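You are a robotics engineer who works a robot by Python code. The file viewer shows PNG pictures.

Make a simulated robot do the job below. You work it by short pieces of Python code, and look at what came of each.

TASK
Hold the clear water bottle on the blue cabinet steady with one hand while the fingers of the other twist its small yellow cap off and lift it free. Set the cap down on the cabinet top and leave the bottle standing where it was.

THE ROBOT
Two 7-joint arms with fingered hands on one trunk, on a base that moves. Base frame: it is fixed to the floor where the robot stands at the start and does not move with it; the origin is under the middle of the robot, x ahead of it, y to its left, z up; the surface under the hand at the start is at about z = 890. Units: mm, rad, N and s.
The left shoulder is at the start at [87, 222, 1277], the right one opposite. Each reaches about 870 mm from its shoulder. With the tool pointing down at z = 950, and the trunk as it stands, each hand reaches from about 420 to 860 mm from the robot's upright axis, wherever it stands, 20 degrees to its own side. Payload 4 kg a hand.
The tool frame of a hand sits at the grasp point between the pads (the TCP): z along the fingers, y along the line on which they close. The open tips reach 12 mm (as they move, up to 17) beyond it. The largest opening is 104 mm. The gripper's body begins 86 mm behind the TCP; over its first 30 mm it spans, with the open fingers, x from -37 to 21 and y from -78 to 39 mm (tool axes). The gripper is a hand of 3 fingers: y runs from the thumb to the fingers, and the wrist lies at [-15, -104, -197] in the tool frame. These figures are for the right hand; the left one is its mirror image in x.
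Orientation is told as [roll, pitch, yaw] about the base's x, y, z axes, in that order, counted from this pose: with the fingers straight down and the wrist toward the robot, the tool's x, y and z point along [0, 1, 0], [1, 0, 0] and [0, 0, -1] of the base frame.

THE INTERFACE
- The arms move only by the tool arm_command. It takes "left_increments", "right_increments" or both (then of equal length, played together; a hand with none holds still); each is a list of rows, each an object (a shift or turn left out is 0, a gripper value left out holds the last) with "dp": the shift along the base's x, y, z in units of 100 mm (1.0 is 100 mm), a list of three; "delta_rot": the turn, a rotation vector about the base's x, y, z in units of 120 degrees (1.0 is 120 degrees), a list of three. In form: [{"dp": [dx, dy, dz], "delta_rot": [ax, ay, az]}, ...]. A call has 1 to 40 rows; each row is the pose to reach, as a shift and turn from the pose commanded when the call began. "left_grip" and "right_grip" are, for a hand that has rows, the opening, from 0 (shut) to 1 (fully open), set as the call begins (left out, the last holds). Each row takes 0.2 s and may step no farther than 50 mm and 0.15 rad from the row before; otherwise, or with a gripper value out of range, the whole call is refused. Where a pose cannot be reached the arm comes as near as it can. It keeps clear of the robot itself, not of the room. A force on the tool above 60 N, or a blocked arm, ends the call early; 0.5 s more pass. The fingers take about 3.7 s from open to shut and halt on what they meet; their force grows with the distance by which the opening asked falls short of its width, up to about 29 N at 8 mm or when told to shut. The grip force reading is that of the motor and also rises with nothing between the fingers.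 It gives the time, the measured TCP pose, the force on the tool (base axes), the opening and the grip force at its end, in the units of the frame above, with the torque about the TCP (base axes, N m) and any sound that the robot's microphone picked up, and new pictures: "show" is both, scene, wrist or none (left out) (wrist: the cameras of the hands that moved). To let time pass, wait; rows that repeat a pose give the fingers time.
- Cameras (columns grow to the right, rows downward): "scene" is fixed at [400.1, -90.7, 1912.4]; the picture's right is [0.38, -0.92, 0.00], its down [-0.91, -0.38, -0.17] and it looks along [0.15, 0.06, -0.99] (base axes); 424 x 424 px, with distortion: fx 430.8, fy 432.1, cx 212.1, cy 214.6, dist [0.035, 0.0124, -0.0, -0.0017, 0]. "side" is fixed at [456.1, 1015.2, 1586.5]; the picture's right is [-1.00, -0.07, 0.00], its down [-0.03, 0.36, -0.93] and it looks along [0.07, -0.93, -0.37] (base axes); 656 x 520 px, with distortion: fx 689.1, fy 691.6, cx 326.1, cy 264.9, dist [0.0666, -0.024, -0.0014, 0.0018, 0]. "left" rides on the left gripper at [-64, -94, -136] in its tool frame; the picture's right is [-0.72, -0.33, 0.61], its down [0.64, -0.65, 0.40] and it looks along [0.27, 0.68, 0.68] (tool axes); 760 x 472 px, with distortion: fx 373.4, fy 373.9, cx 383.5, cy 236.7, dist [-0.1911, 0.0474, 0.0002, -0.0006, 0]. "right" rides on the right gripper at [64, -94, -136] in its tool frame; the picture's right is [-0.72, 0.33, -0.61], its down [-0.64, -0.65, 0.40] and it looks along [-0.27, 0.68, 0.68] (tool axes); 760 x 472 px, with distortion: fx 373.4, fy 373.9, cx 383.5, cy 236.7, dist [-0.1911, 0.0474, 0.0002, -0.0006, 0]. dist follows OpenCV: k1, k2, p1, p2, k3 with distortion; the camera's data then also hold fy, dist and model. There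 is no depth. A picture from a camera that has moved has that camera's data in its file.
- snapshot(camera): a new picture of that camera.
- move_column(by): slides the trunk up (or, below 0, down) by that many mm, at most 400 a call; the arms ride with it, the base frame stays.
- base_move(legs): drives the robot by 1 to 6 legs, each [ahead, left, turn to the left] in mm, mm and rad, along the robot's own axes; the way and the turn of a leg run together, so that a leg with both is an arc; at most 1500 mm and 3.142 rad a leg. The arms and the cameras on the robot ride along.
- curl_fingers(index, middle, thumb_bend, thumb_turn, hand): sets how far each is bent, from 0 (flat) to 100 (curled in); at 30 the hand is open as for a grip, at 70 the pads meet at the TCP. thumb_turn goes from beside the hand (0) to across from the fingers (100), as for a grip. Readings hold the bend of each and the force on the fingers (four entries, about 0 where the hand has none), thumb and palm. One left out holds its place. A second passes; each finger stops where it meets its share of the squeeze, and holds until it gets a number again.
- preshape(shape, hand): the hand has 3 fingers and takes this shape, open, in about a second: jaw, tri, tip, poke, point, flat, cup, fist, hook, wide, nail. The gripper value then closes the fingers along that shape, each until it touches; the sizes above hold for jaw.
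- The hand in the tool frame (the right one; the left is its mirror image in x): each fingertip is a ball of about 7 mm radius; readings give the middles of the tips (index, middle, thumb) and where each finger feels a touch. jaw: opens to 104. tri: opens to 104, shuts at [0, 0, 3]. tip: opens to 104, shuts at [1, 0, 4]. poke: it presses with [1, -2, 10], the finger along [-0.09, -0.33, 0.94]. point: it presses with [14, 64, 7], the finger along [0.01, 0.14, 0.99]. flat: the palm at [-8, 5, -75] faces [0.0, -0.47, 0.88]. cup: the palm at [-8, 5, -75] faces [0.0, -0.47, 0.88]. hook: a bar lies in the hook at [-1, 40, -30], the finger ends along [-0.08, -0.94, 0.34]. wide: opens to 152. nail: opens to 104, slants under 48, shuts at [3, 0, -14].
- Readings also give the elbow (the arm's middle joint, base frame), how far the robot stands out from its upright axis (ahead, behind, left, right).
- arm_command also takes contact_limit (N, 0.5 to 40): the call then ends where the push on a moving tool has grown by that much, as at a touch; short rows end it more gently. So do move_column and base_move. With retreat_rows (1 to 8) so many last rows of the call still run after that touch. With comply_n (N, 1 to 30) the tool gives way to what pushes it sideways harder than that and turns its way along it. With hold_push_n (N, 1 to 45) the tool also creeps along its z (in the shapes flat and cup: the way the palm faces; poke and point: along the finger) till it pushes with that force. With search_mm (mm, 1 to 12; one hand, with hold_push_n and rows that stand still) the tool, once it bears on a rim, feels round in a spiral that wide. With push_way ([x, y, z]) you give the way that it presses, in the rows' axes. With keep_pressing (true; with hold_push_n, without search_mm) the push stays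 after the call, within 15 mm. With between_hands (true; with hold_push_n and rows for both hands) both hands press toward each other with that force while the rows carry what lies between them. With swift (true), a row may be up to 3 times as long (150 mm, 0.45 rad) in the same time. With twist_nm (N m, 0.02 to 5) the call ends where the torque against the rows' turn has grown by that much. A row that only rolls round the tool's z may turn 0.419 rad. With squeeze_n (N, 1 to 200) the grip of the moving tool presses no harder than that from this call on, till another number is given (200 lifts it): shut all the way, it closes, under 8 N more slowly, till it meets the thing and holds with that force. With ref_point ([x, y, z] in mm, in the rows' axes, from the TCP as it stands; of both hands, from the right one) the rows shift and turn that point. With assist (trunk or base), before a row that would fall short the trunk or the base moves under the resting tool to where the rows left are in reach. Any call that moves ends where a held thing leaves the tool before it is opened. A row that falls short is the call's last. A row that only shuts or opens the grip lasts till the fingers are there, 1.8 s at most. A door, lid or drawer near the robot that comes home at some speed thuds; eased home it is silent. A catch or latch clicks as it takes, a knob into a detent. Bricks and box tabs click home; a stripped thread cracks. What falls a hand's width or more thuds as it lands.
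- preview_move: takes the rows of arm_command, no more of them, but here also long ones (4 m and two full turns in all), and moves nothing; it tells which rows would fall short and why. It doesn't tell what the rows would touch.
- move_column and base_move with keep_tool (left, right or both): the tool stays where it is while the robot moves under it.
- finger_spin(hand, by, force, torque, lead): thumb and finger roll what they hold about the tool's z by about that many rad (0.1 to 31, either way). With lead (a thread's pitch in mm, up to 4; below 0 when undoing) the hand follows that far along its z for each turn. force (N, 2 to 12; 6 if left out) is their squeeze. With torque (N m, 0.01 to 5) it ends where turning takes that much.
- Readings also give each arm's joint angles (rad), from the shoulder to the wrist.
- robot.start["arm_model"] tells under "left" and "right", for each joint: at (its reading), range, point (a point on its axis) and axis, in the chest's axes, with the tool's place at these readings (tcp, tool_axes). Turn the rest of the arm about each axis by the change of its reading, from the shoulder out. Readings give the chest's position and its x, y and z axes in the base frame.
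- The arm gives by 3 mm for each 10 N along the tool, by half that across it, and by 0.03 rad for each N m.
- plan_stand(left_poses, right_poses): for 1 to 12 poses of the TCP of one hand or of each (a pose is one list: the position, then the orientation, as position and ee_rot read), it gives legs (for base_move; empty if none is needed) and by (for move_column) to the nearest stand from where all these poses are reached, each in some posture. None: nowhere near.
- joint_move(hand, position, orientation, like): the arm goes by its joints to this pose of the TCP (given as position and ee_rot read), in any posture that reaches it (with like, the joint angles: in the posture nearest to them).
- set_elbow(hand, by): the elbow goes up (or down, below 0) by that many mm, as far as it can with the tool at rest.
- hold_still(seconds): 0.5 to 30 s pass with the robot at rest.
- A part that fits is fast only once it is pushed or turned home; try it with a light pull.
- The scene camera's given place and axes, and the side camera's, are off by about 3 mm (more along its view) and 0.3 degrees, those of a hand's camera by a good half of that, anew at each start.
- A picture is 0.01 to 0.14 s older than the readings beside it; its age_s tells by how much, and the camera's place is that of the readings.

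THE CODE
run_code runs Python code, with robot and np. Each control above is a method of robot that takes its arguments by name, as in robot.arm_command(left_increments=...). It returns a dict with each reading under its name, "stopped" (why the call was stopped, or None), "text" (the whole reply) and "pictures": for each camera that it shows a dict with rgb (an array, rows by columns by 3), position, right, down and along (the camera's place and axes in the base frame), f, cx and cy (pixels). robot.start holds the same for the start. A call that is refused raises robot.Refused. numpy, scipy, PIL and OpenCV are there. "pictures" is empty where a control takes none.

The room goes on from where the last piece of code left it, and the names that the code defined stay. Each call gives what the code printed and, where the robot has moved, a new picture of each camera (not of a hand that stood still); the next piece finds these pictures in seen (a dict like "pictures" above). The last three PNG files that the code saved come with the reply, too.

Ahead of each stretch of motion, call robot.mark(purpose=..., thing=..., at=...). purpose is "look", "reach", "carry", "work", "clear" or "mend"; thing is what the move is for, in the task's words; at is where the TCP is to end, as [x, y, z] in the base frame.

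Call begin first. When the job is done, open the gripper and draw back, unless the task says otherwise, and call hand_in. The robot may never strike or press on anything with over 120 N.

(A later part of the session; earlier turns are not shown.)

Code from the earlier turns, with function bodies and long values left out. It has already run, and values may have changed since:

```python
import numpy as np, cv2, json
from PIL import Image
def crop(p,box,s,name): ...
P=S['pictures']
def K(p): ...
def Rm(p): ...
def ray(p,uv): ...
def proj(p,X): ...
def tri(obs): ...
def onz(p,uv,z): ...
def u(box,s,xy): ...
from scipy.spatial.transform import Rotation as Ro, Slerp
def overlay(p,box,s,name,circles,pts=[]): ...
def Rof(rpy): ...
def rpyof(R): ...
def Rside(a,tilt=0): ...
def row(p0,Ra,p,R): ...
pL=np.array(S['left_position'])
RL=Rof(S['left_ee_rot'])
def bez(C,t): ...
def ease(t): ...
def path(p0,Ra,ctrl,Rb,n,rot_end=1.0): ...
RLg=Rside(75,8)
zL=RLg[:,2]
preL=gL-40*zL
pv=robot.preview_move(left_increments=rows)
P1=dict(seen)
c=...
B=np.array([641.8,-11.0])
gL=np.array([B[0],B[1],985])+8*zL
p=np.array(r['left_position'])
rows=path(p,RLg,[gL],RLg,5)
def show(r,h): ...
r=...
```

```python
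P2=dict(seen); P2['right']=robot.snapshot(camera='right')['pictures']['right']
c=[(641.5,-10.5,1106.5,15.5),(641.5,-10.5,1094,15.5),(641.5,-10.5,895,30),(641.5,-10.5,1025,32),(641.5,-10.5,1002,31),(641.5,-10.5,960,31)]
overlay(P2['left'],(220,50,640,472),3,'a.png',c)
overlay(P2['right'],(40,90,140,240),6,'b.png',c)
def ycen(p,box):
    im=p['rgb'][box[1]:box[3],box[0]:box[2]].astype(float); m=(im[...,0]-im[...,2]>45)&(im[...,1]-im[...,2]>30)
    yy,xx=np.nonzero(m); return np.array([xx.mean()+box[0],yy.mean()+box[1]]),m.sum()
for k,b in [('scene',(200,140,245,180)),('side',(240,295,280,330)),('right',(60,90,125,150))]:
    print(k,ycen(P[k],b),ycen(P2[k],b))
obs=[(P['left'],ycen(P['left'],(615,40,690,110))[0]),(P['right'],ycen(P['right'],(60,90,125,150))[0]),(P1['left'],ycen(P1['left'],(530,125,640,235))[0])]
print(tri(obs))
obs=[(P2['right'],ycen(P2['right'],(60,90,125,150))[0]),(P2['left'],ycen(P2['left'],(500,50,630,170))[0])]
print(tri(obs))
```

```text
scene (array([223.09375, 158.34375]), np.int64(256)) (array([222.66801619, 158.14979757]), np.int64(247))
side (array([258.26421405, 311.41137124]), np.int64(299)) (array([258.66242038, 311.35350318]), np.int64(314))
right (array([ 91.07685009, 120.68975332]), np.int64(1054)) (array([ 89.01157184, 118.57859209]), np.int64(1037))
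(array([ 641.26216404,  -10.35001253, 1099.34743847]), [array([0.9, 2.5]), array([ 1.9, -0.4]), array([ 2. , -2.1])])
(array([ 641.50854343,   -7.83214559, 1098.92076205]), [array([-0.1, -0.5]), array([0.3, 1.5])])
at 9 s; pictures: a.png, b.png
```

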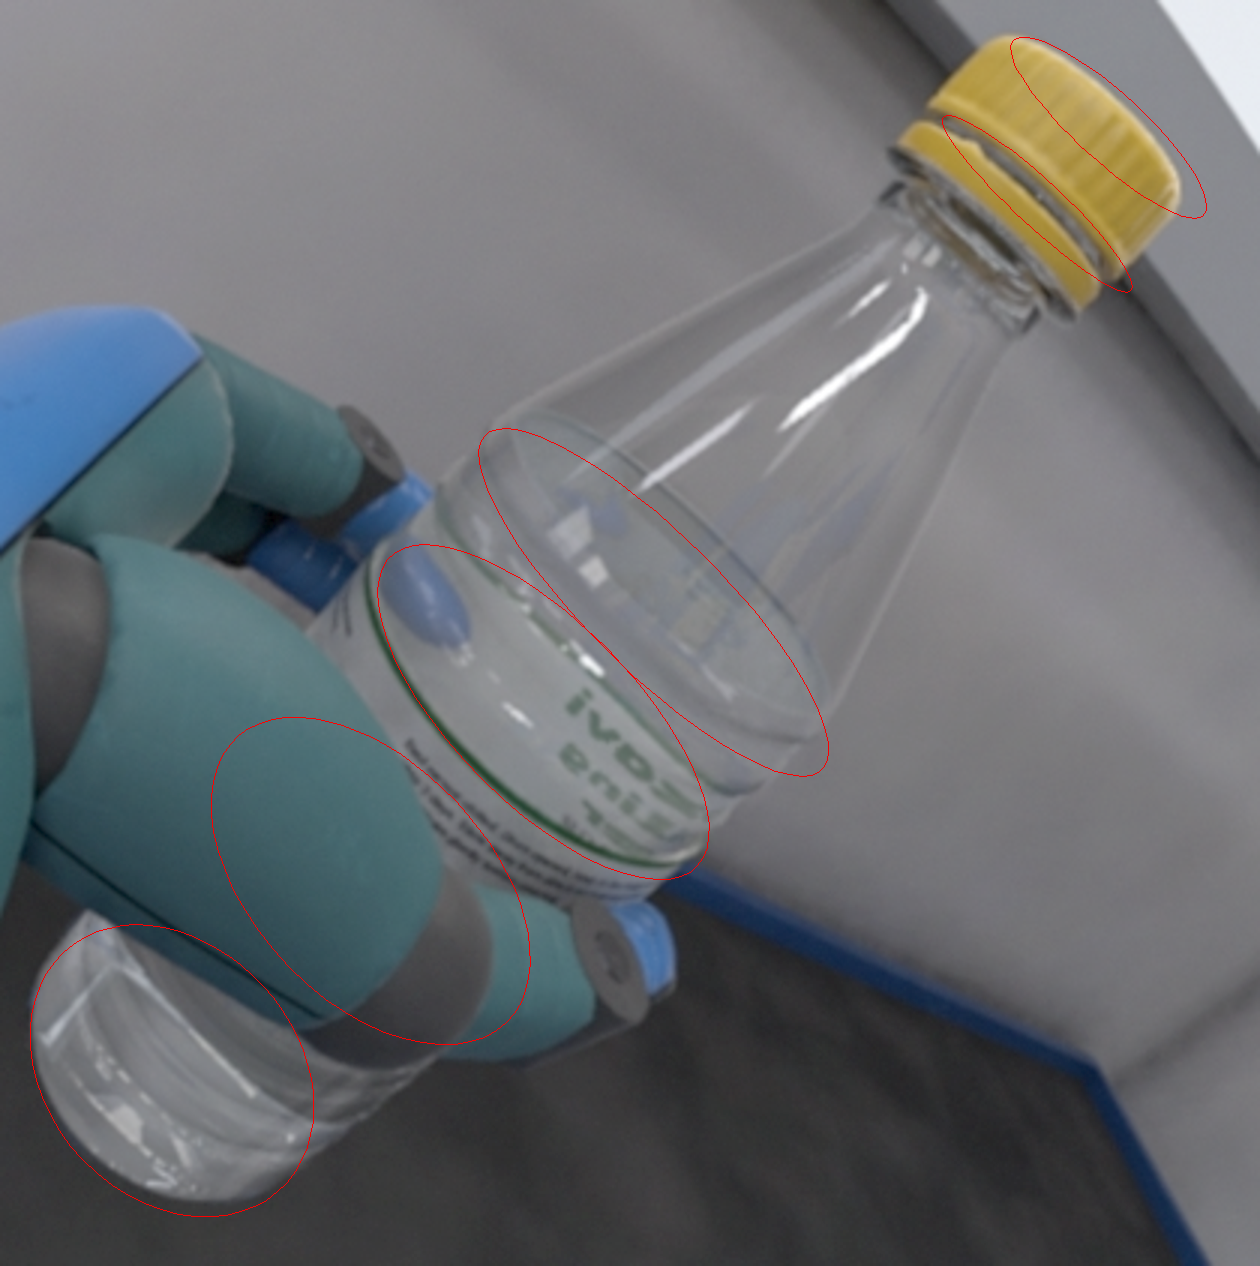

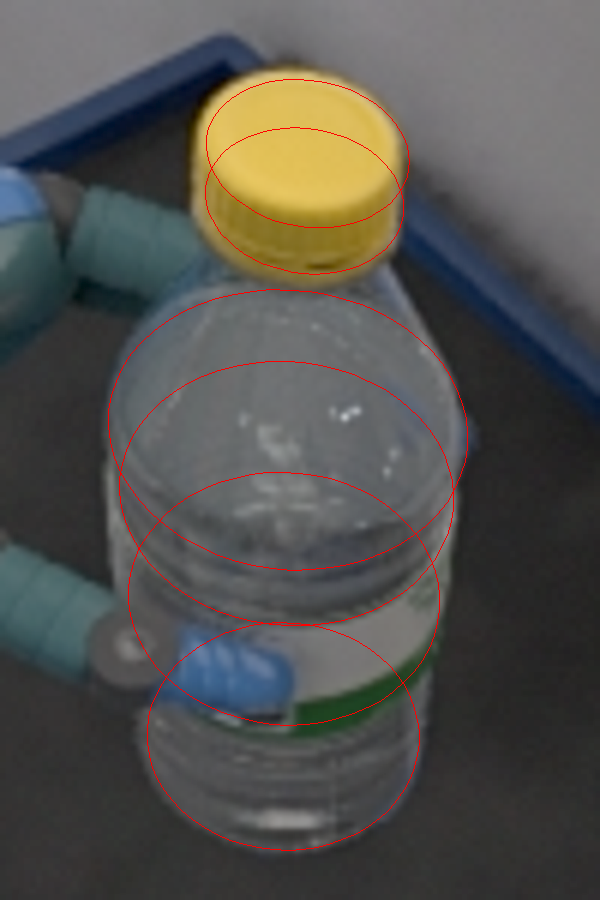

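```python
C=np.array([641.5,-8.0])
robot.mark(purpose='reach',thing='small yellow cap',at=[C[0],C[1],1104.5])
r=robot.preshape(shape='tip',hand='right');show(r,'right')
pR=np.array(r['right_position']);RR=Rof([0,0,0]);RRg=Rof([0,0,np.radians(25)])
hov=np.array([C[0],C[1],1132])
rows=path(pR,RR,[hov+[0,0,130],hov],RRg,16,0.9)
pv=robot.preview_move(right_increments=rows);print(pv['text'])
if 'every row is in reach' in pv['text']:
    r=robot.arm_command(right_increments=rows,right_grip=0.48,show='both');show(r,'right');show(r,'left')
```

```text
t 9.6 stopped None
   right_position [536.2, -275.0, 1314.2]
   right_ee_rot [0.002, 0.003, 0.0]
   right_ft_force [0.5, -0.2, 0.4]
   right_moment [0.03, 0.03, 0.02]
   right_width 97.7
   right_finger_force 0.1
   right_shape tip
   right_bend [31.0, 90.0, 30.0, 97.0]
   right_finger forces [0.0, 0.0, 0.0, 0.0, 0.1, 0.1]
   right_fingertips [[-0.3, 57.5, 1.3], [-8.7, -4.2, -42.3], [-0.2, -59.2, 2.2]]
   right_joint angles [1.208, 1.333, -0.429, 1.92, -1.749, 1.745, -2.363]
   right_elbow [262.3, -487.6, 1325.6]
max step 34.1 0.045
every row is in reach
right fingertips at the last pose, as now bent (base frame): [[692.0, 19.0, 1132.0], [640.0, -15.0, 1177.0], [586.0, -30.0, 1132.0]]
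t 14.1 stopped None
   right_position [639.7, -6.1, 1135.0]
   right_ee_rot [-0.001, 0.0, 0.437]
   right_ft_force [0.7, 0.0, -0.2]
   right_moment [0.0, 0.01, -0.02]
   right_width 49.9
   right_finger_force 0.0
   right_shape tip
   right_bend [50.0, 93.0, 52.0, 100.0]
   right_finger forces [0.1, 0.0, 0.0, 0.1, 0.1, 0.0]
   right_fingertips [[-0.2, 32.2, 3.5], [-8.7, -3.4, -47.8], [-0.4, -32.7, 2.4]]
   right_joint angles [1.272, 0.651, -0.867, 1.607, -2.133, 1.375, -2.478]
   right_elbow [388.2, -328.4, 1238.5]
   right joints allow a turn about the tool's z of [2.094, -0.349]
t 14.1 stopped None
   left_position [644.6, -20.2, 985.3]
   left_ee_rot [-1.433, -0.003, 0.266]
   left_ft_force [-0.5, -1.5, 0.6]
   left_moment [0.05, 0.01, -0.01]
   left_width 50.7
   left_finger_force 19.9
   left_shape jaw
   left_bend [49.0, 48.0, 51.0, 100.0]
   left_finger forces [11.8, 7.3, 0.1, 0.0, 18.2, 0.1]
   left_fingertips [[-6.2, 33.8, 4.4], [11.4, 36.3, 3.9], [-0.4, -29.8, 3.2]]
   left_touch [[-5.8, 31.5, -1.3], [10.2, 32.2, 1.4], [-0.4, -27.1, -2.1]]
   left_joint angles [0.298, 0.215, -0.372, 1.548, 0.965, -0.337, 0.84]
   left_elbow [196.0, 276.1, 973.9]
at 14 s; pictures: scene, right, side
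```

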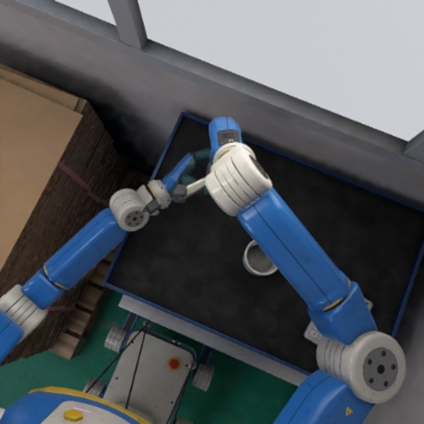

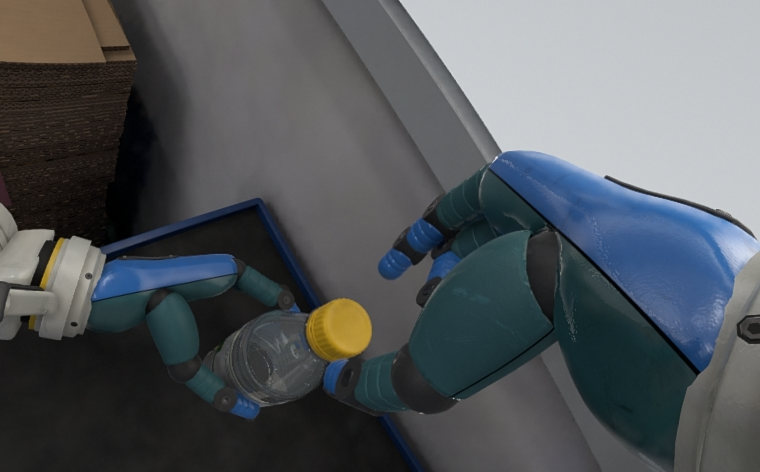

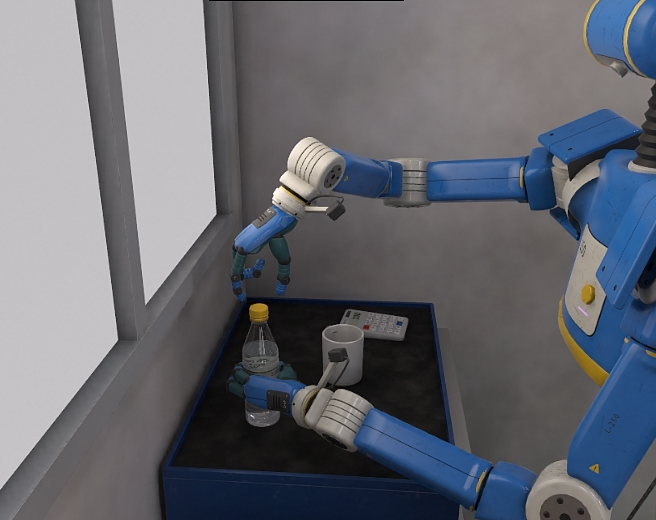

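```python
sl=robot.snapshot(camera='left');sr=robot.snapshot(camera='right')
print(sr['text'][:600])
P3=dict(seen);P3['left']=sl['pictures']['left'];P3['right']=sr['pictures']['right']
obs=[(P3['right'],ycen(P3['right'],(295,285,385,375))[0]),(P3['left'],ycen(P3['left'],(500,50,630,170))[0])]
X,e=tri(obs);print(X,e)
def tips(r,h): return np.array(r[h+'_position'])+np.array(r[h+'_fingertips'])@Rof(r[h+'_ee_rot']).T
T=tips(r,'right');print(T)
c=[(X[0],X[1],1107,15.5),(X[0],X[1],1094,15.5)]
overlay(P3['left'],(460,0,760,200),4,'a.png',c,[T[0],T[2]])
overlay(P3['right'],(280,220,460,410),5,'b.png',c,[T[0],T[2]])
overlay(P3['side'],(220,260,310,340),8,'c.png',c,[T[0],T[2]])
```

```text
taken
[ 643.84853078   -8.86161769 1100.1522235 ] [array([ 0.1, -1.3]), array([1.1, 1.6])]
[[ 668.96014405    7.3434141  1131.50020175]
 [ 640.28132439  -15.37806832 1182.8086761 ]
 [ 610.24327412  -20.30398627 1132.6004012 ]]
at 14 s; pictures: a.png, b.png, c.png
```

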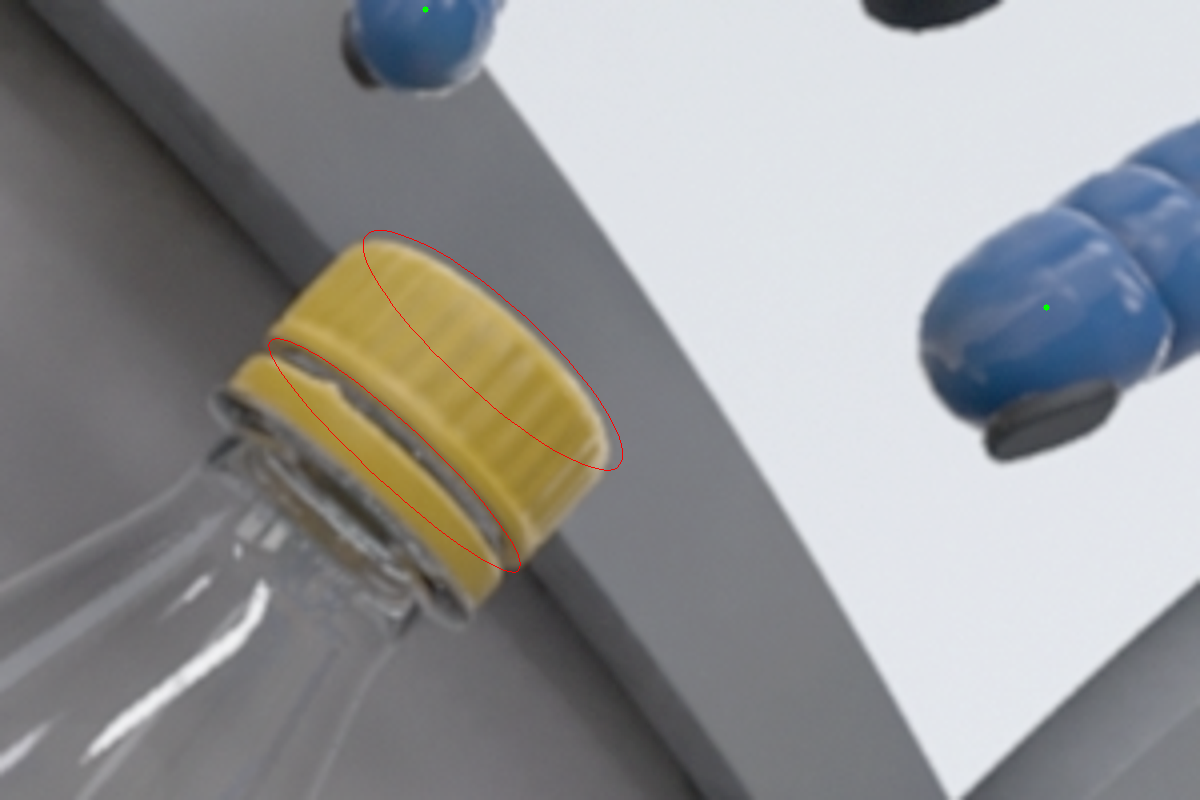

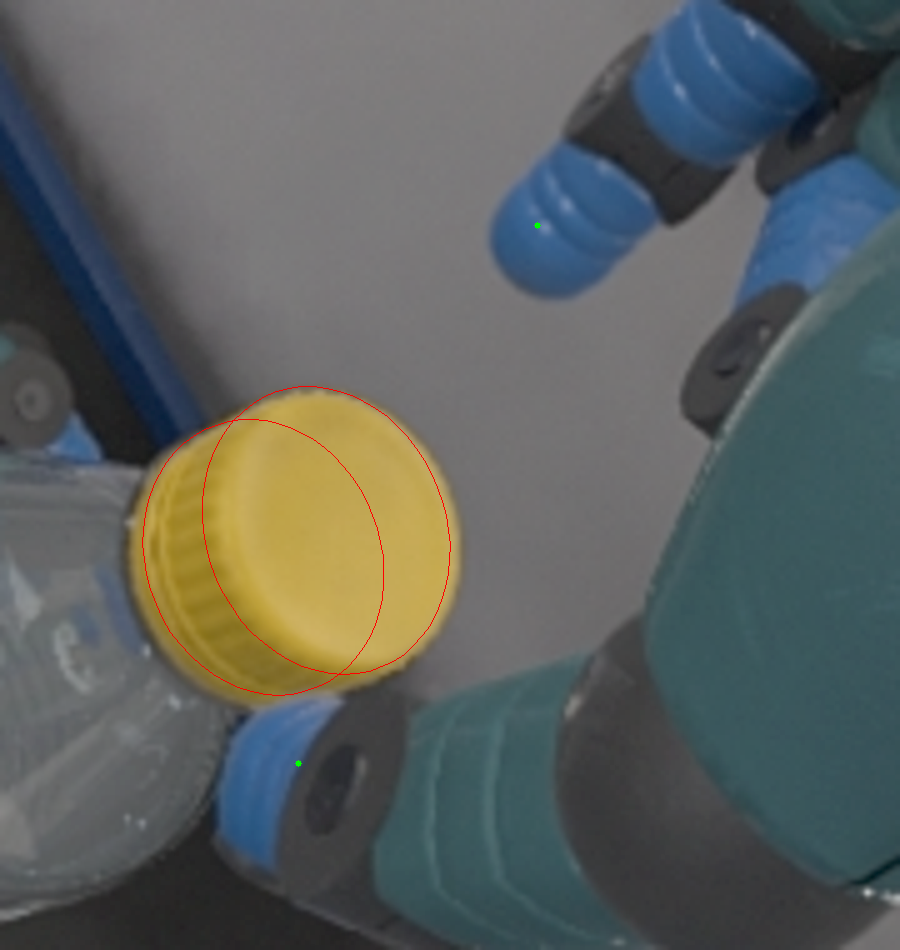

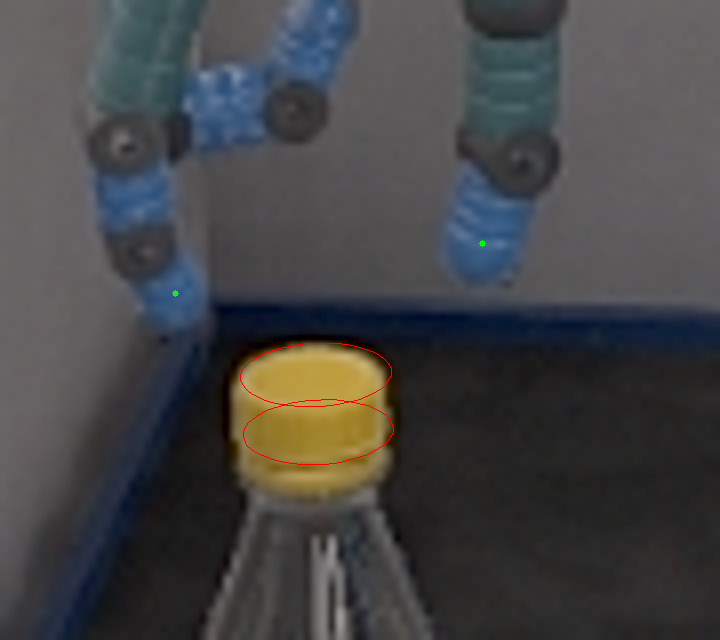

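```python
C=np.array([643.8,-8.8])
p=np.array(r['right_position'])
robot.mark(purpose='reach',thing='small yellow cap',at=[C[0],C[1],1104.5])
rows=path(p,RRg,[p+[3.9,-2.4,-12],p+[3.9,-2.4,-29.5]],RRg,5)
r=robot.arm_command(right_increments=rows,right_grip=0.40,show='both');show(r,'right');print(r['chest position'])
P4=dict(r['pictures']);P4['left']=robot.snapshot(camera='left')['pictures']['left']
T=tips(r,'right');print(T)
overlay(P4['left'],(460,0,760,200),4,'a.png',c,[T[0],T[2],(T[0]+T[2])/2])
overlay(P4['right'],(280,220,460,410),5,'b.png',c,[T[0],T[2],(T[0]+T[2])/2])
```

```text
max step 8.9 0.0
t 15.3 stopped None
   right_position [644.3, -8.2, 1104.7]
   right_ee_rot [-0.001, 0.0, 0.437]
   right_ft_force [-0.9, -0.1, 0.8]
   right_moment [0.0, -0.01, 0.02]
   right_width 39.5
   right_finger_force 0.1
   right_shape tip
   right_bend [53.0, 93.0, 56.0, 100.0]
   right_finger forces [0.0, 0.0, 0.0, 0.0, 0.0, 0.0]
   right_fingertips [[0.1, 28.9, 3.7], [-8.3, -4.2, -46.7], [0.3, -28.3, 2.9]]
   right_joint angles [1.23, 0.646, -0.899, 1.599, -2.168, 1.323, -2.48]
   right_elbow [387.0, -328.8, 1227.5]
   right joints allow a turn about the tool's z of [2.094, -0.349]
[3.6, -0.6, 1267.6]
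[[ 670.44337792    4.1184035  1100.99990185]
 [ 643.98768037  -17.4552336  1151.40827665]
 [ 618.53374137  -19.9080393  1101.79970145]]
at 15 s; pictures: scene, right, side, a.png, b.png
```

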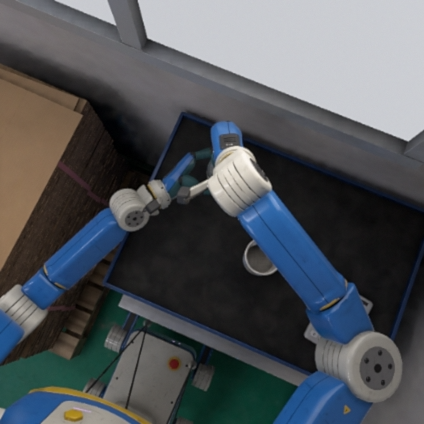

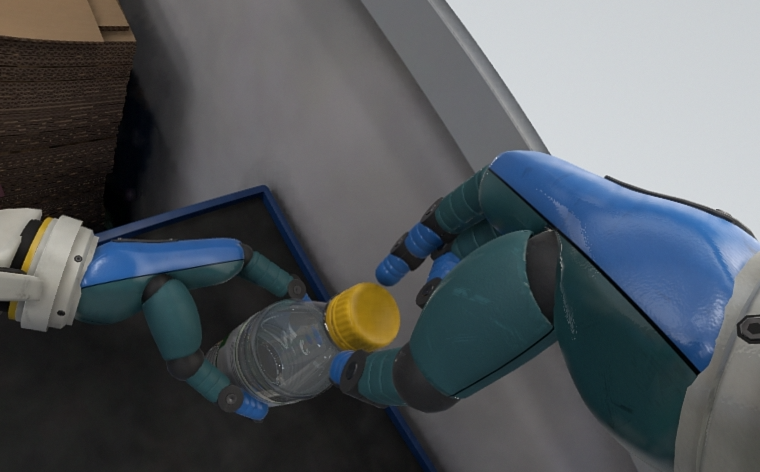

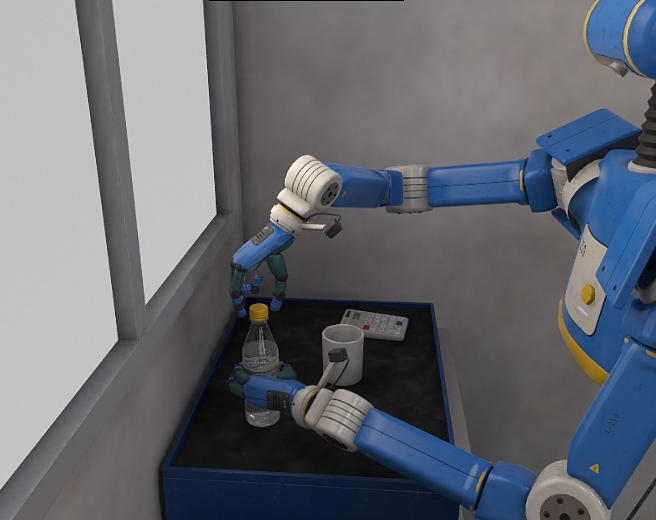

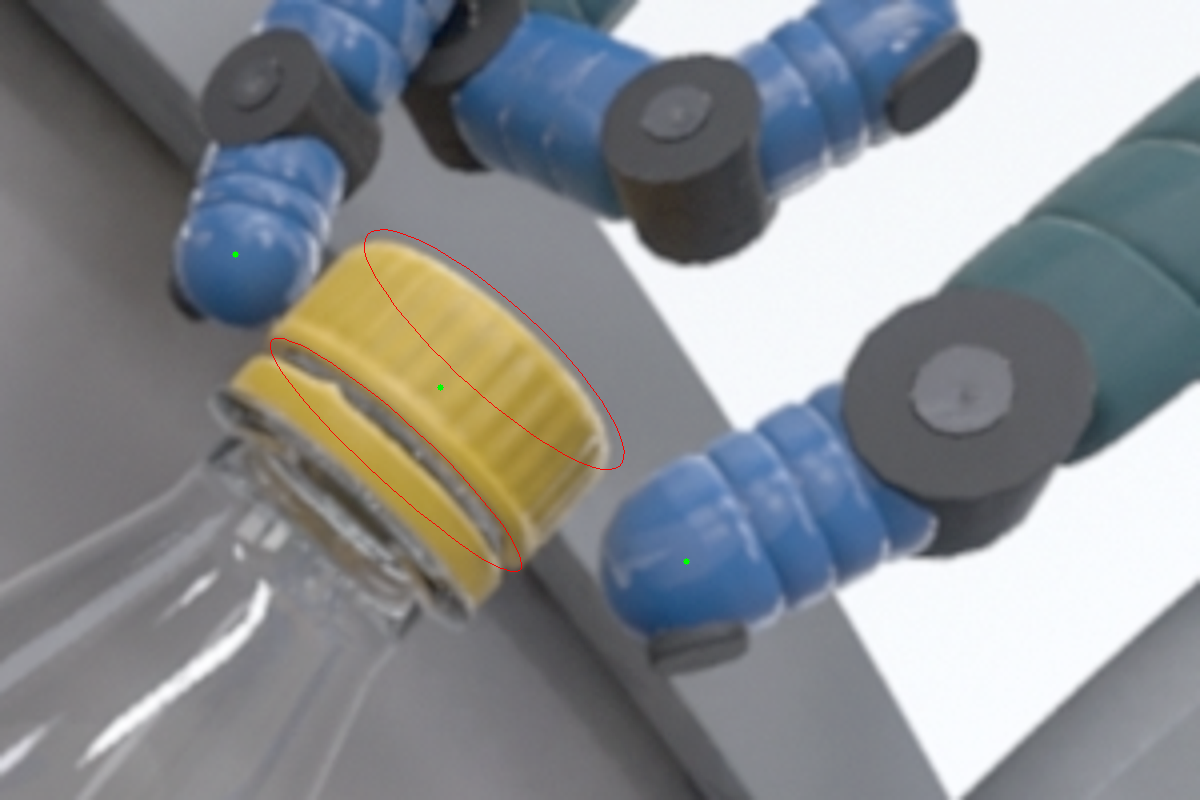

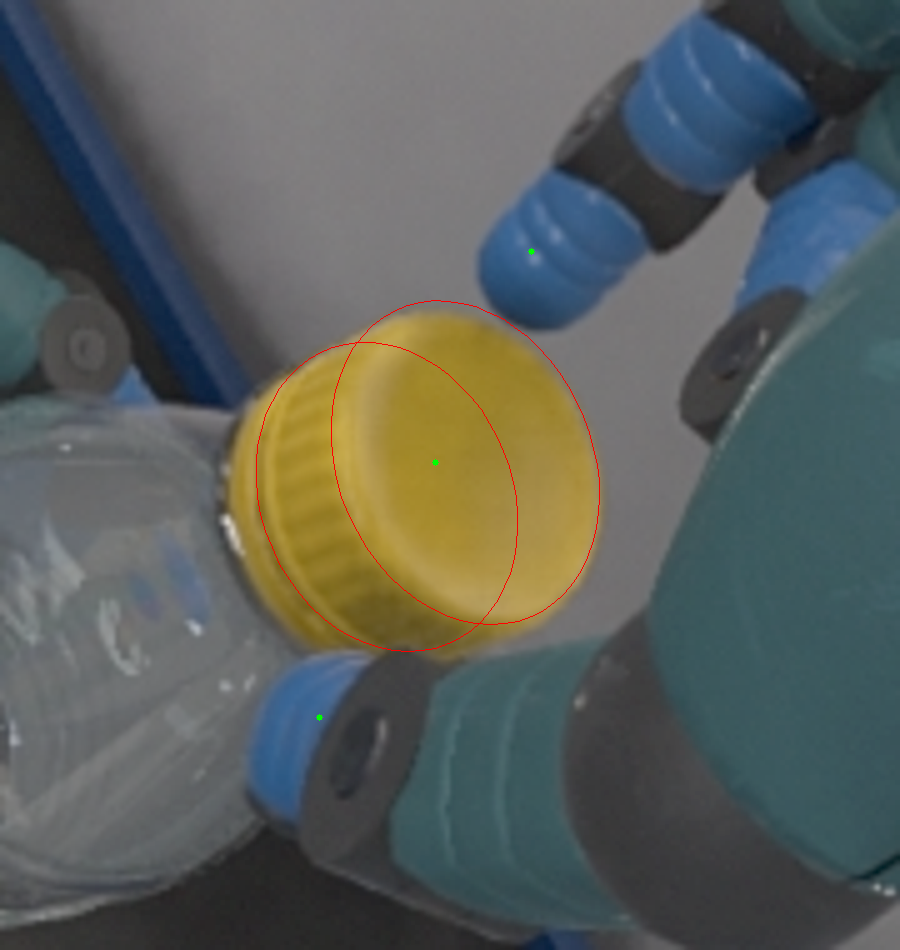

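```python
robot.mark(purpose='work',thing='small yellow cap',at=[C[0],C[1],1110])
r=robot.finger_spin(hand='right',by=-3.2,force=10,lead=-3);print(r['text'])
P5={'left':robot.snapshot(camera='left')['pictures']['left']}
T=tips(r,'right')
overlay(P5['left'],(460,0,760,200),4,'a.png',c,[T[0],T[2]])
```

```text
t: 39.8
left_position: [643.4, -20.0, 984.2]
left_ee_rot: [-1.433, -0.014, 0.263]
left_ft_force: [-2.9, -0.6, 0.0]
left_mean force: [-1.15, -1.44, -0.1]
left_moment: [0.1, -0.25, 0.02]
left_width: 46.6
left_finger_force: 20.4
left_shape: jaw
left_bend: [51.0, 51.0, 51.0, 100.0]
left_finger forces: [11.4, 3.9, 0.1, 0.0, 16.5, 0.1]
left_fingertips: [[-6.2, 32.0, 4.2], [11.9, 33.0, 3.2], [-1.2, -28.0, 2.3]]
left_touch: [[-7.1, 29.2, -1.1], [10.5, 28.2, 1.1], [-1.4, -25.7, -5.3]]
left_joint angles: [0.3, 0.222, -0.384, 1.546, 0.974, -0.319, 0.826]
left_elbow: [195.9, 278.4, 975.0]
right_position: [646.5, -6.3, 1108.1]
right_ee_rot: [-0.004, 0.005, -0.824]
right_ft_force: [2.0, 0.2, -0.3]
right_mean force: [2.12, 1.32, 0.49]
right_moment: [0.01, -0.03, 0.02]
right_width: 0.0
right_finger_force: 0.0
right_shape: tip
right_bend: [66.0, 93.0, 70.0, 100.0]
right_finger forces: [2.2, 0.0, 0.0, 0.1, 0.1, 0.0]
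right_fingertips: [[1.1, 10.0, 5.3], [-8.3, -4.2, -46.7], [0.0, -4.1, 2.0]]
right_touch: [[-3.7, 11.3, 9.5], -, -]
right_joint angles: [1.693, 0.445, -1.449, 1.292, -1.96, 1.726, -1.169]
right_elbow: [409.4, -224.2, 1337.7]
trunk travel left (down, up): [-683.0, 257.0]
robot x, y, heading: [-2.8, 2.9, 0.002]
stands out: [699.0, 305.0, 349.0, 313.0]
chest position: [4.0, 1.4, 1268.2]
chest axes: [[1.0, 0.0001, -0.0031], [-0.0001, 1.0, -0.0007], [0.0031, 0.0007, 1.0]]
fingers rolled: -0.96
strokes: 2
stopped: the grip shut on nothing
at 40 s; pictures: scene, right, left, side, a.png
```

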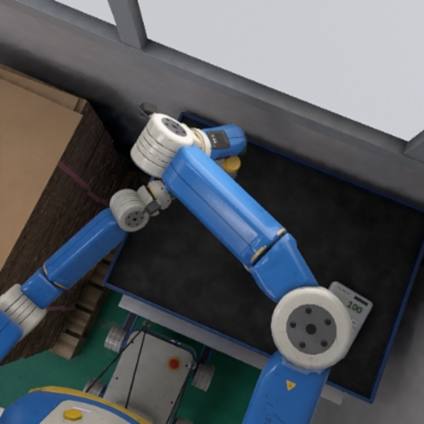

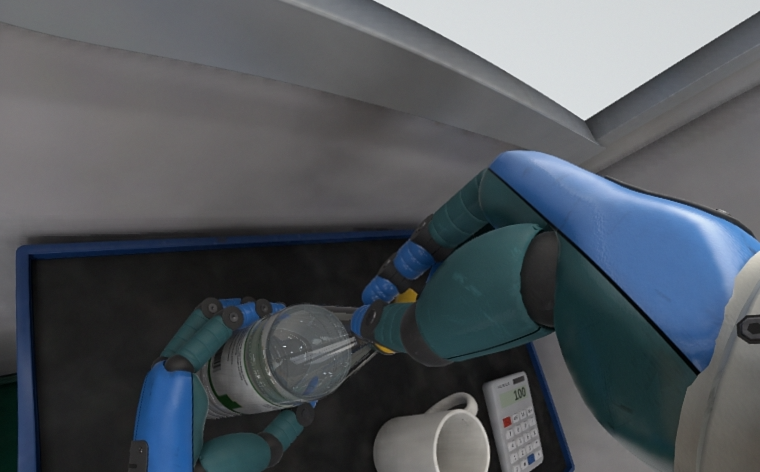

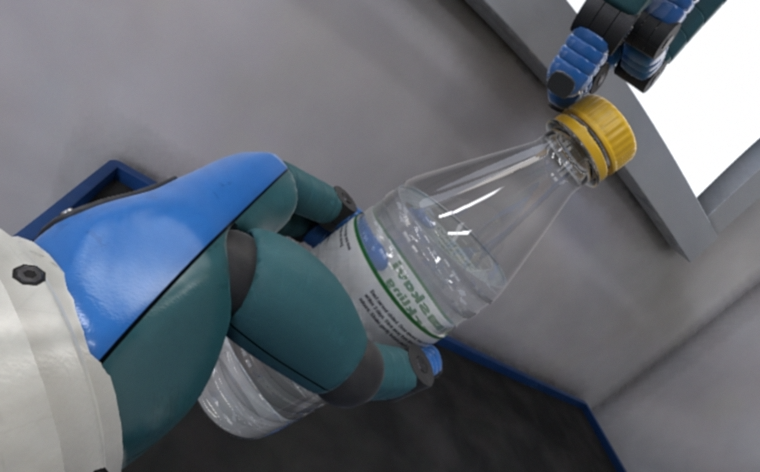

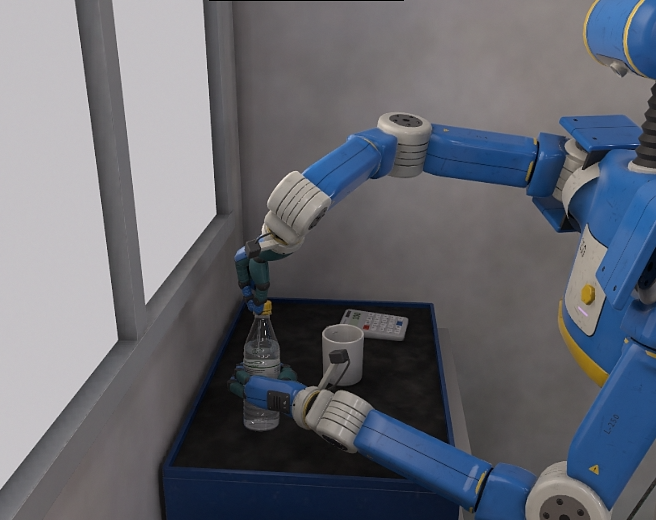

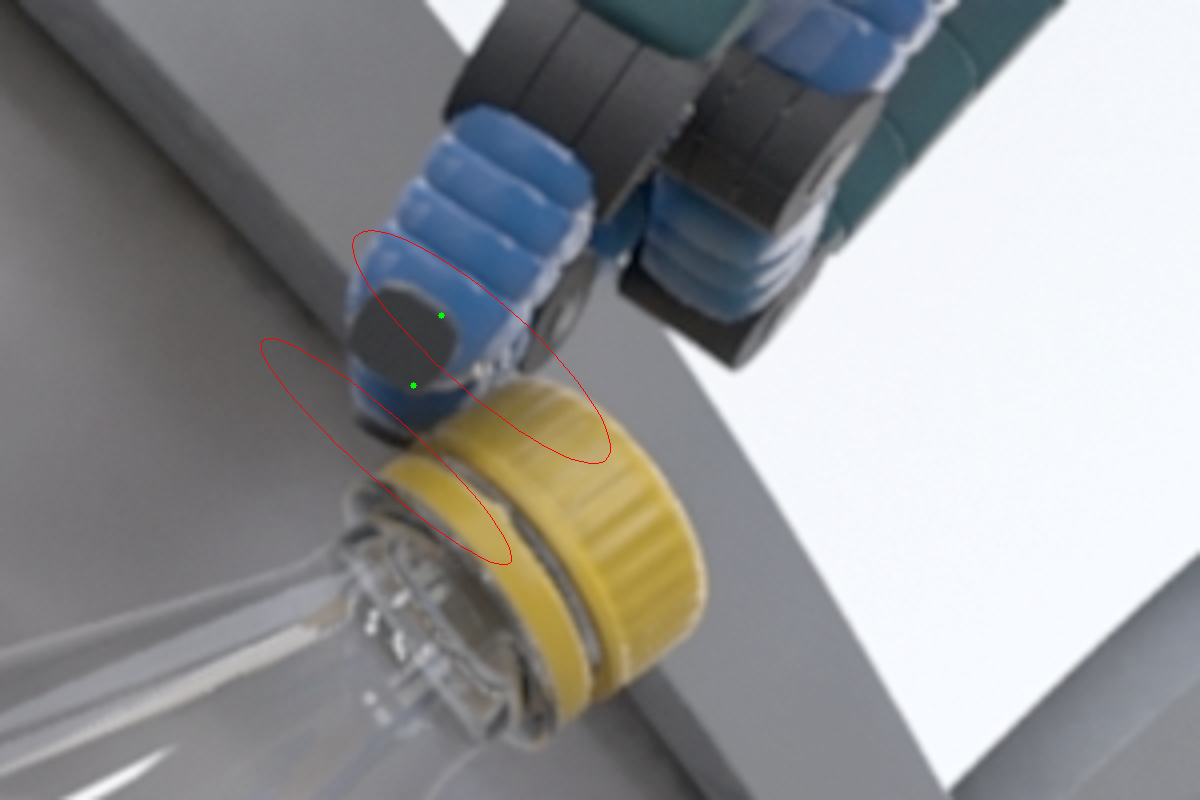

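```python
P5=dict(seen)
rs=r
obs=[(P5['scene'],(232,163)),(P5['left'],ycen(P5['left'],(530,80,650,200))[0]),(P5['side'],(263,306))]
print(tri(obs))
# same with the earlier pictures, for the cameras' offsets
print(tri([(P2['scene'],ycen(P2['scene'],(200,140,245,180))[0]),(P2['left'],ycen(P2['left'],(500,50,630,170))[0]),(P2['side'],ycen(P2['side'],(240,295,280,330))[0])]))
def overlay2(p,box,s,name,top,ax,prof,pts=[]):
    im=np.array(Image.fromarray(p['rgb']).crop(box).resize(((box[2]-box[0])*s,(box[3]-box[1])*s),Image.BICUBIC))
    im=(255*(im/255.)**0.7).astype(np.uint8)
    t=np.linspace(0,2*np.pi,60);ax=np.array(ax,float)/np.linalg.norm(ax);e1=np.cross([0,1,0],ax);e1/=np.linalg.norm(e1);e2=np.cross(ax,e1)
    for (d,rr) in prof:
        q=proj(p,np.array(top)-d*ax+rr*(np.outer(np.cos(t),e1)+np.outer(np.sin(t),e2))); q=(q-box[:2]+.5)*s-.5
        cv2.polylines(im,[np.round(q).astype(np.int32)],False,(255,0,0),1)
    for X in pts:
        q=(proj(p,X)[0]-box[:2]+.5)*s-.5; cv2.circle(im,tuple(int(v) for v in np.round(q)),3,(0,255,0),-1)
    Image.fromarray(im).save(name)
prof=[(0,15),(12.5,15.5),(82,32),(105,32),(150,32),(212,30)]
top=[637,-29.5,1108];ax=[-0.05,-0.19,1]
overlay2(P5['left'],(180,60,660,472),2,'a.png',top,ax,prof)
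overlay2(P5['right'],(150,260,450,472),4,'b.png',top,ax,prof)
overlay2(P5['side'],(210,270,320,440),6,'c.png',top,ax,prof)
```

```text
(array([ 639.09991049,  -31.62835831, 1099.34680039]), [array([-1. , -2.2]), array([-0.2,  9.9]), array([ 1.2, -1.1])])
(array([ 642.38728208,  -11.15604837, 1097.70763235]), [array([-0.8, -2.5]), array([1.4, 9.1]), array([ 1.7, -0.5])])
at 40 s; pictures: a.png, b.png, c.png
```

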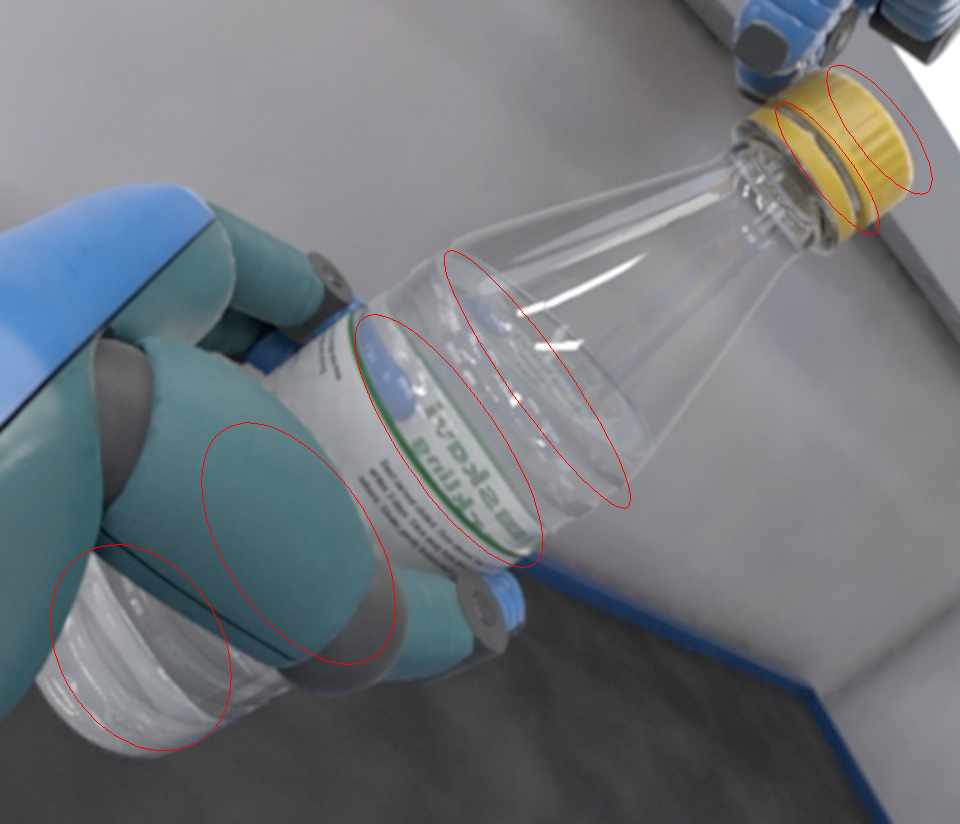

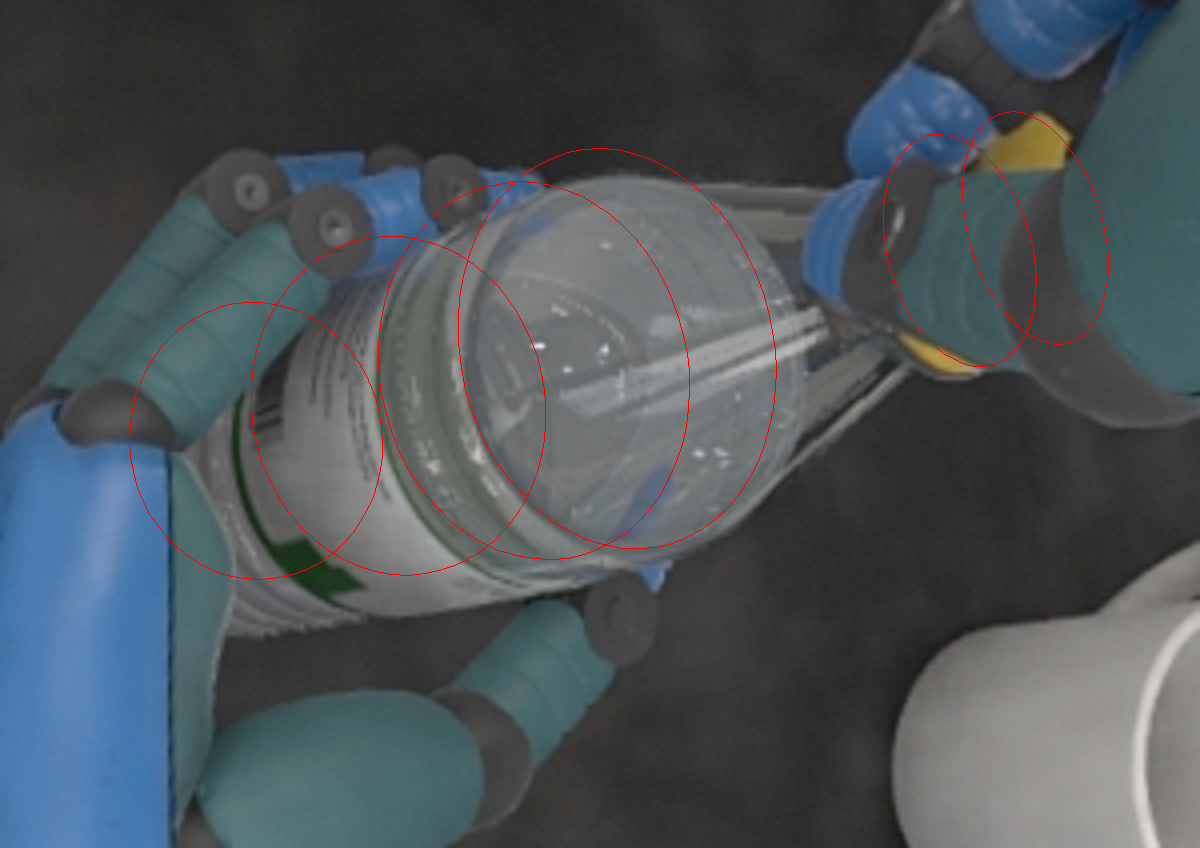

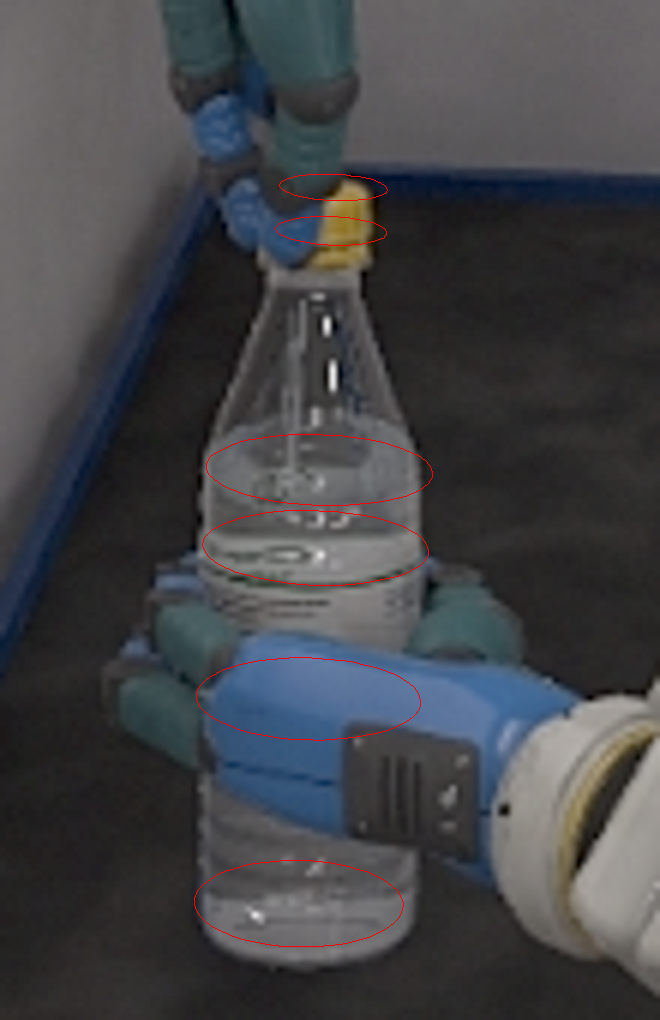

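```python
p=np.array(r['right_position']);Rr=Rof(r['right_ee_rot'])
robot.mark(purpose='mend',thing='small yellow cap',at=(p+[0,0,35]).tolist())
rows=path(p,Rr,[p+[3,3,10],p+[0,0,35]],Rr,6)
r=robot.arm_command(right_increments=rows,right_grip=0.48,show='both');show(r,'right');show(r,'left')
P6=dict(r['pictures']);P6['left']=robot.snapshot(camera='left')['pictures']['left']
top=[638,-29.5,1106];ax=[-0.015,-0.2,1]
overlay2(P6['left'],(180,60,660,472),3,'a.png',top,ax,prof)
overlay2(P6['right'],(150,260,450,472),4,'b.png',top,ax,prof)
overlay2(P6['side'],(210,270,320,440),6,'c.png',top,ax,prof)
```

```text
max step 8.5 0.0
t 42.2 stopped None
   right_position [645.7, -7.2, 1142.8]
   right_ee_rot [-0.003, 0.007, -0.823]
   right_ft_force [0.3, 0.0, 0.0]
   right_moment [0.0, -0.03, 0.02]
   right_width 51.6
   right_finger_force 0.1
   right_shape tip
   right_bend [51.0, 93.0, 49.0, 100.0]
   right_finger forces [0.0, 0.0, 0.1, 0.0, 0.0, 0.0]
   right_fingertips [[-0.4, 32.7, 3.3], [-8.3, -4.2, -46.7], [-0.6, -32.4, 2.4]]
   right_joint angles [1.742, 0.463, -1.422, 1.279, -1.925, 1.761, -1.206]
   right_elbow [407.3, -224.0, 1356.1]
   right joints allow a turn about the tool's z of [0.873, -1.571]
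t 42.2 stopped None
   left_position [643.7, -20.2, 984.5]
   left_ee_rot [-1.435, -0.004, 0.266]
   left_ft_force [0.1, -0.3, 0.7]
   left_moment [-0.13, 0.08, 0.0]
   left_width 46.6
   left_finger_force 20.0
   left_shape jaw
   left_bend [51.0, 51.0, 52.0, 100.0]
   left_finger forces [12.7, 4.4, 0.0, 0.0, 16.1, 0.0]
   left_fingertips [[-5.1, 32.0, 4.7], [10.6, 32.1, 4.3], [-2.7, -27.1, 1.5]]
   left_touch [[-6.1, 29.5, -1.3], [10.6, 28.0, 0.6], [-1.9, -26.0, -6.8]]
   left_joint angles [0.298, 0.215, -0.379, 1.546, 0.97, -0.328, 0.834]
   left_elbow [196.0, 274.4, 975.5]
Traceback (most recent call last):
  File "code13", line 10, in <module>
    overlay2(P6['side'],(210,270,320,440),6,'c.png',top,ax,prof)
             ~~^^^^^^^^
KeyError: 'side'
at 42 s; pictures: scene, right, side, a.png, b.png
```

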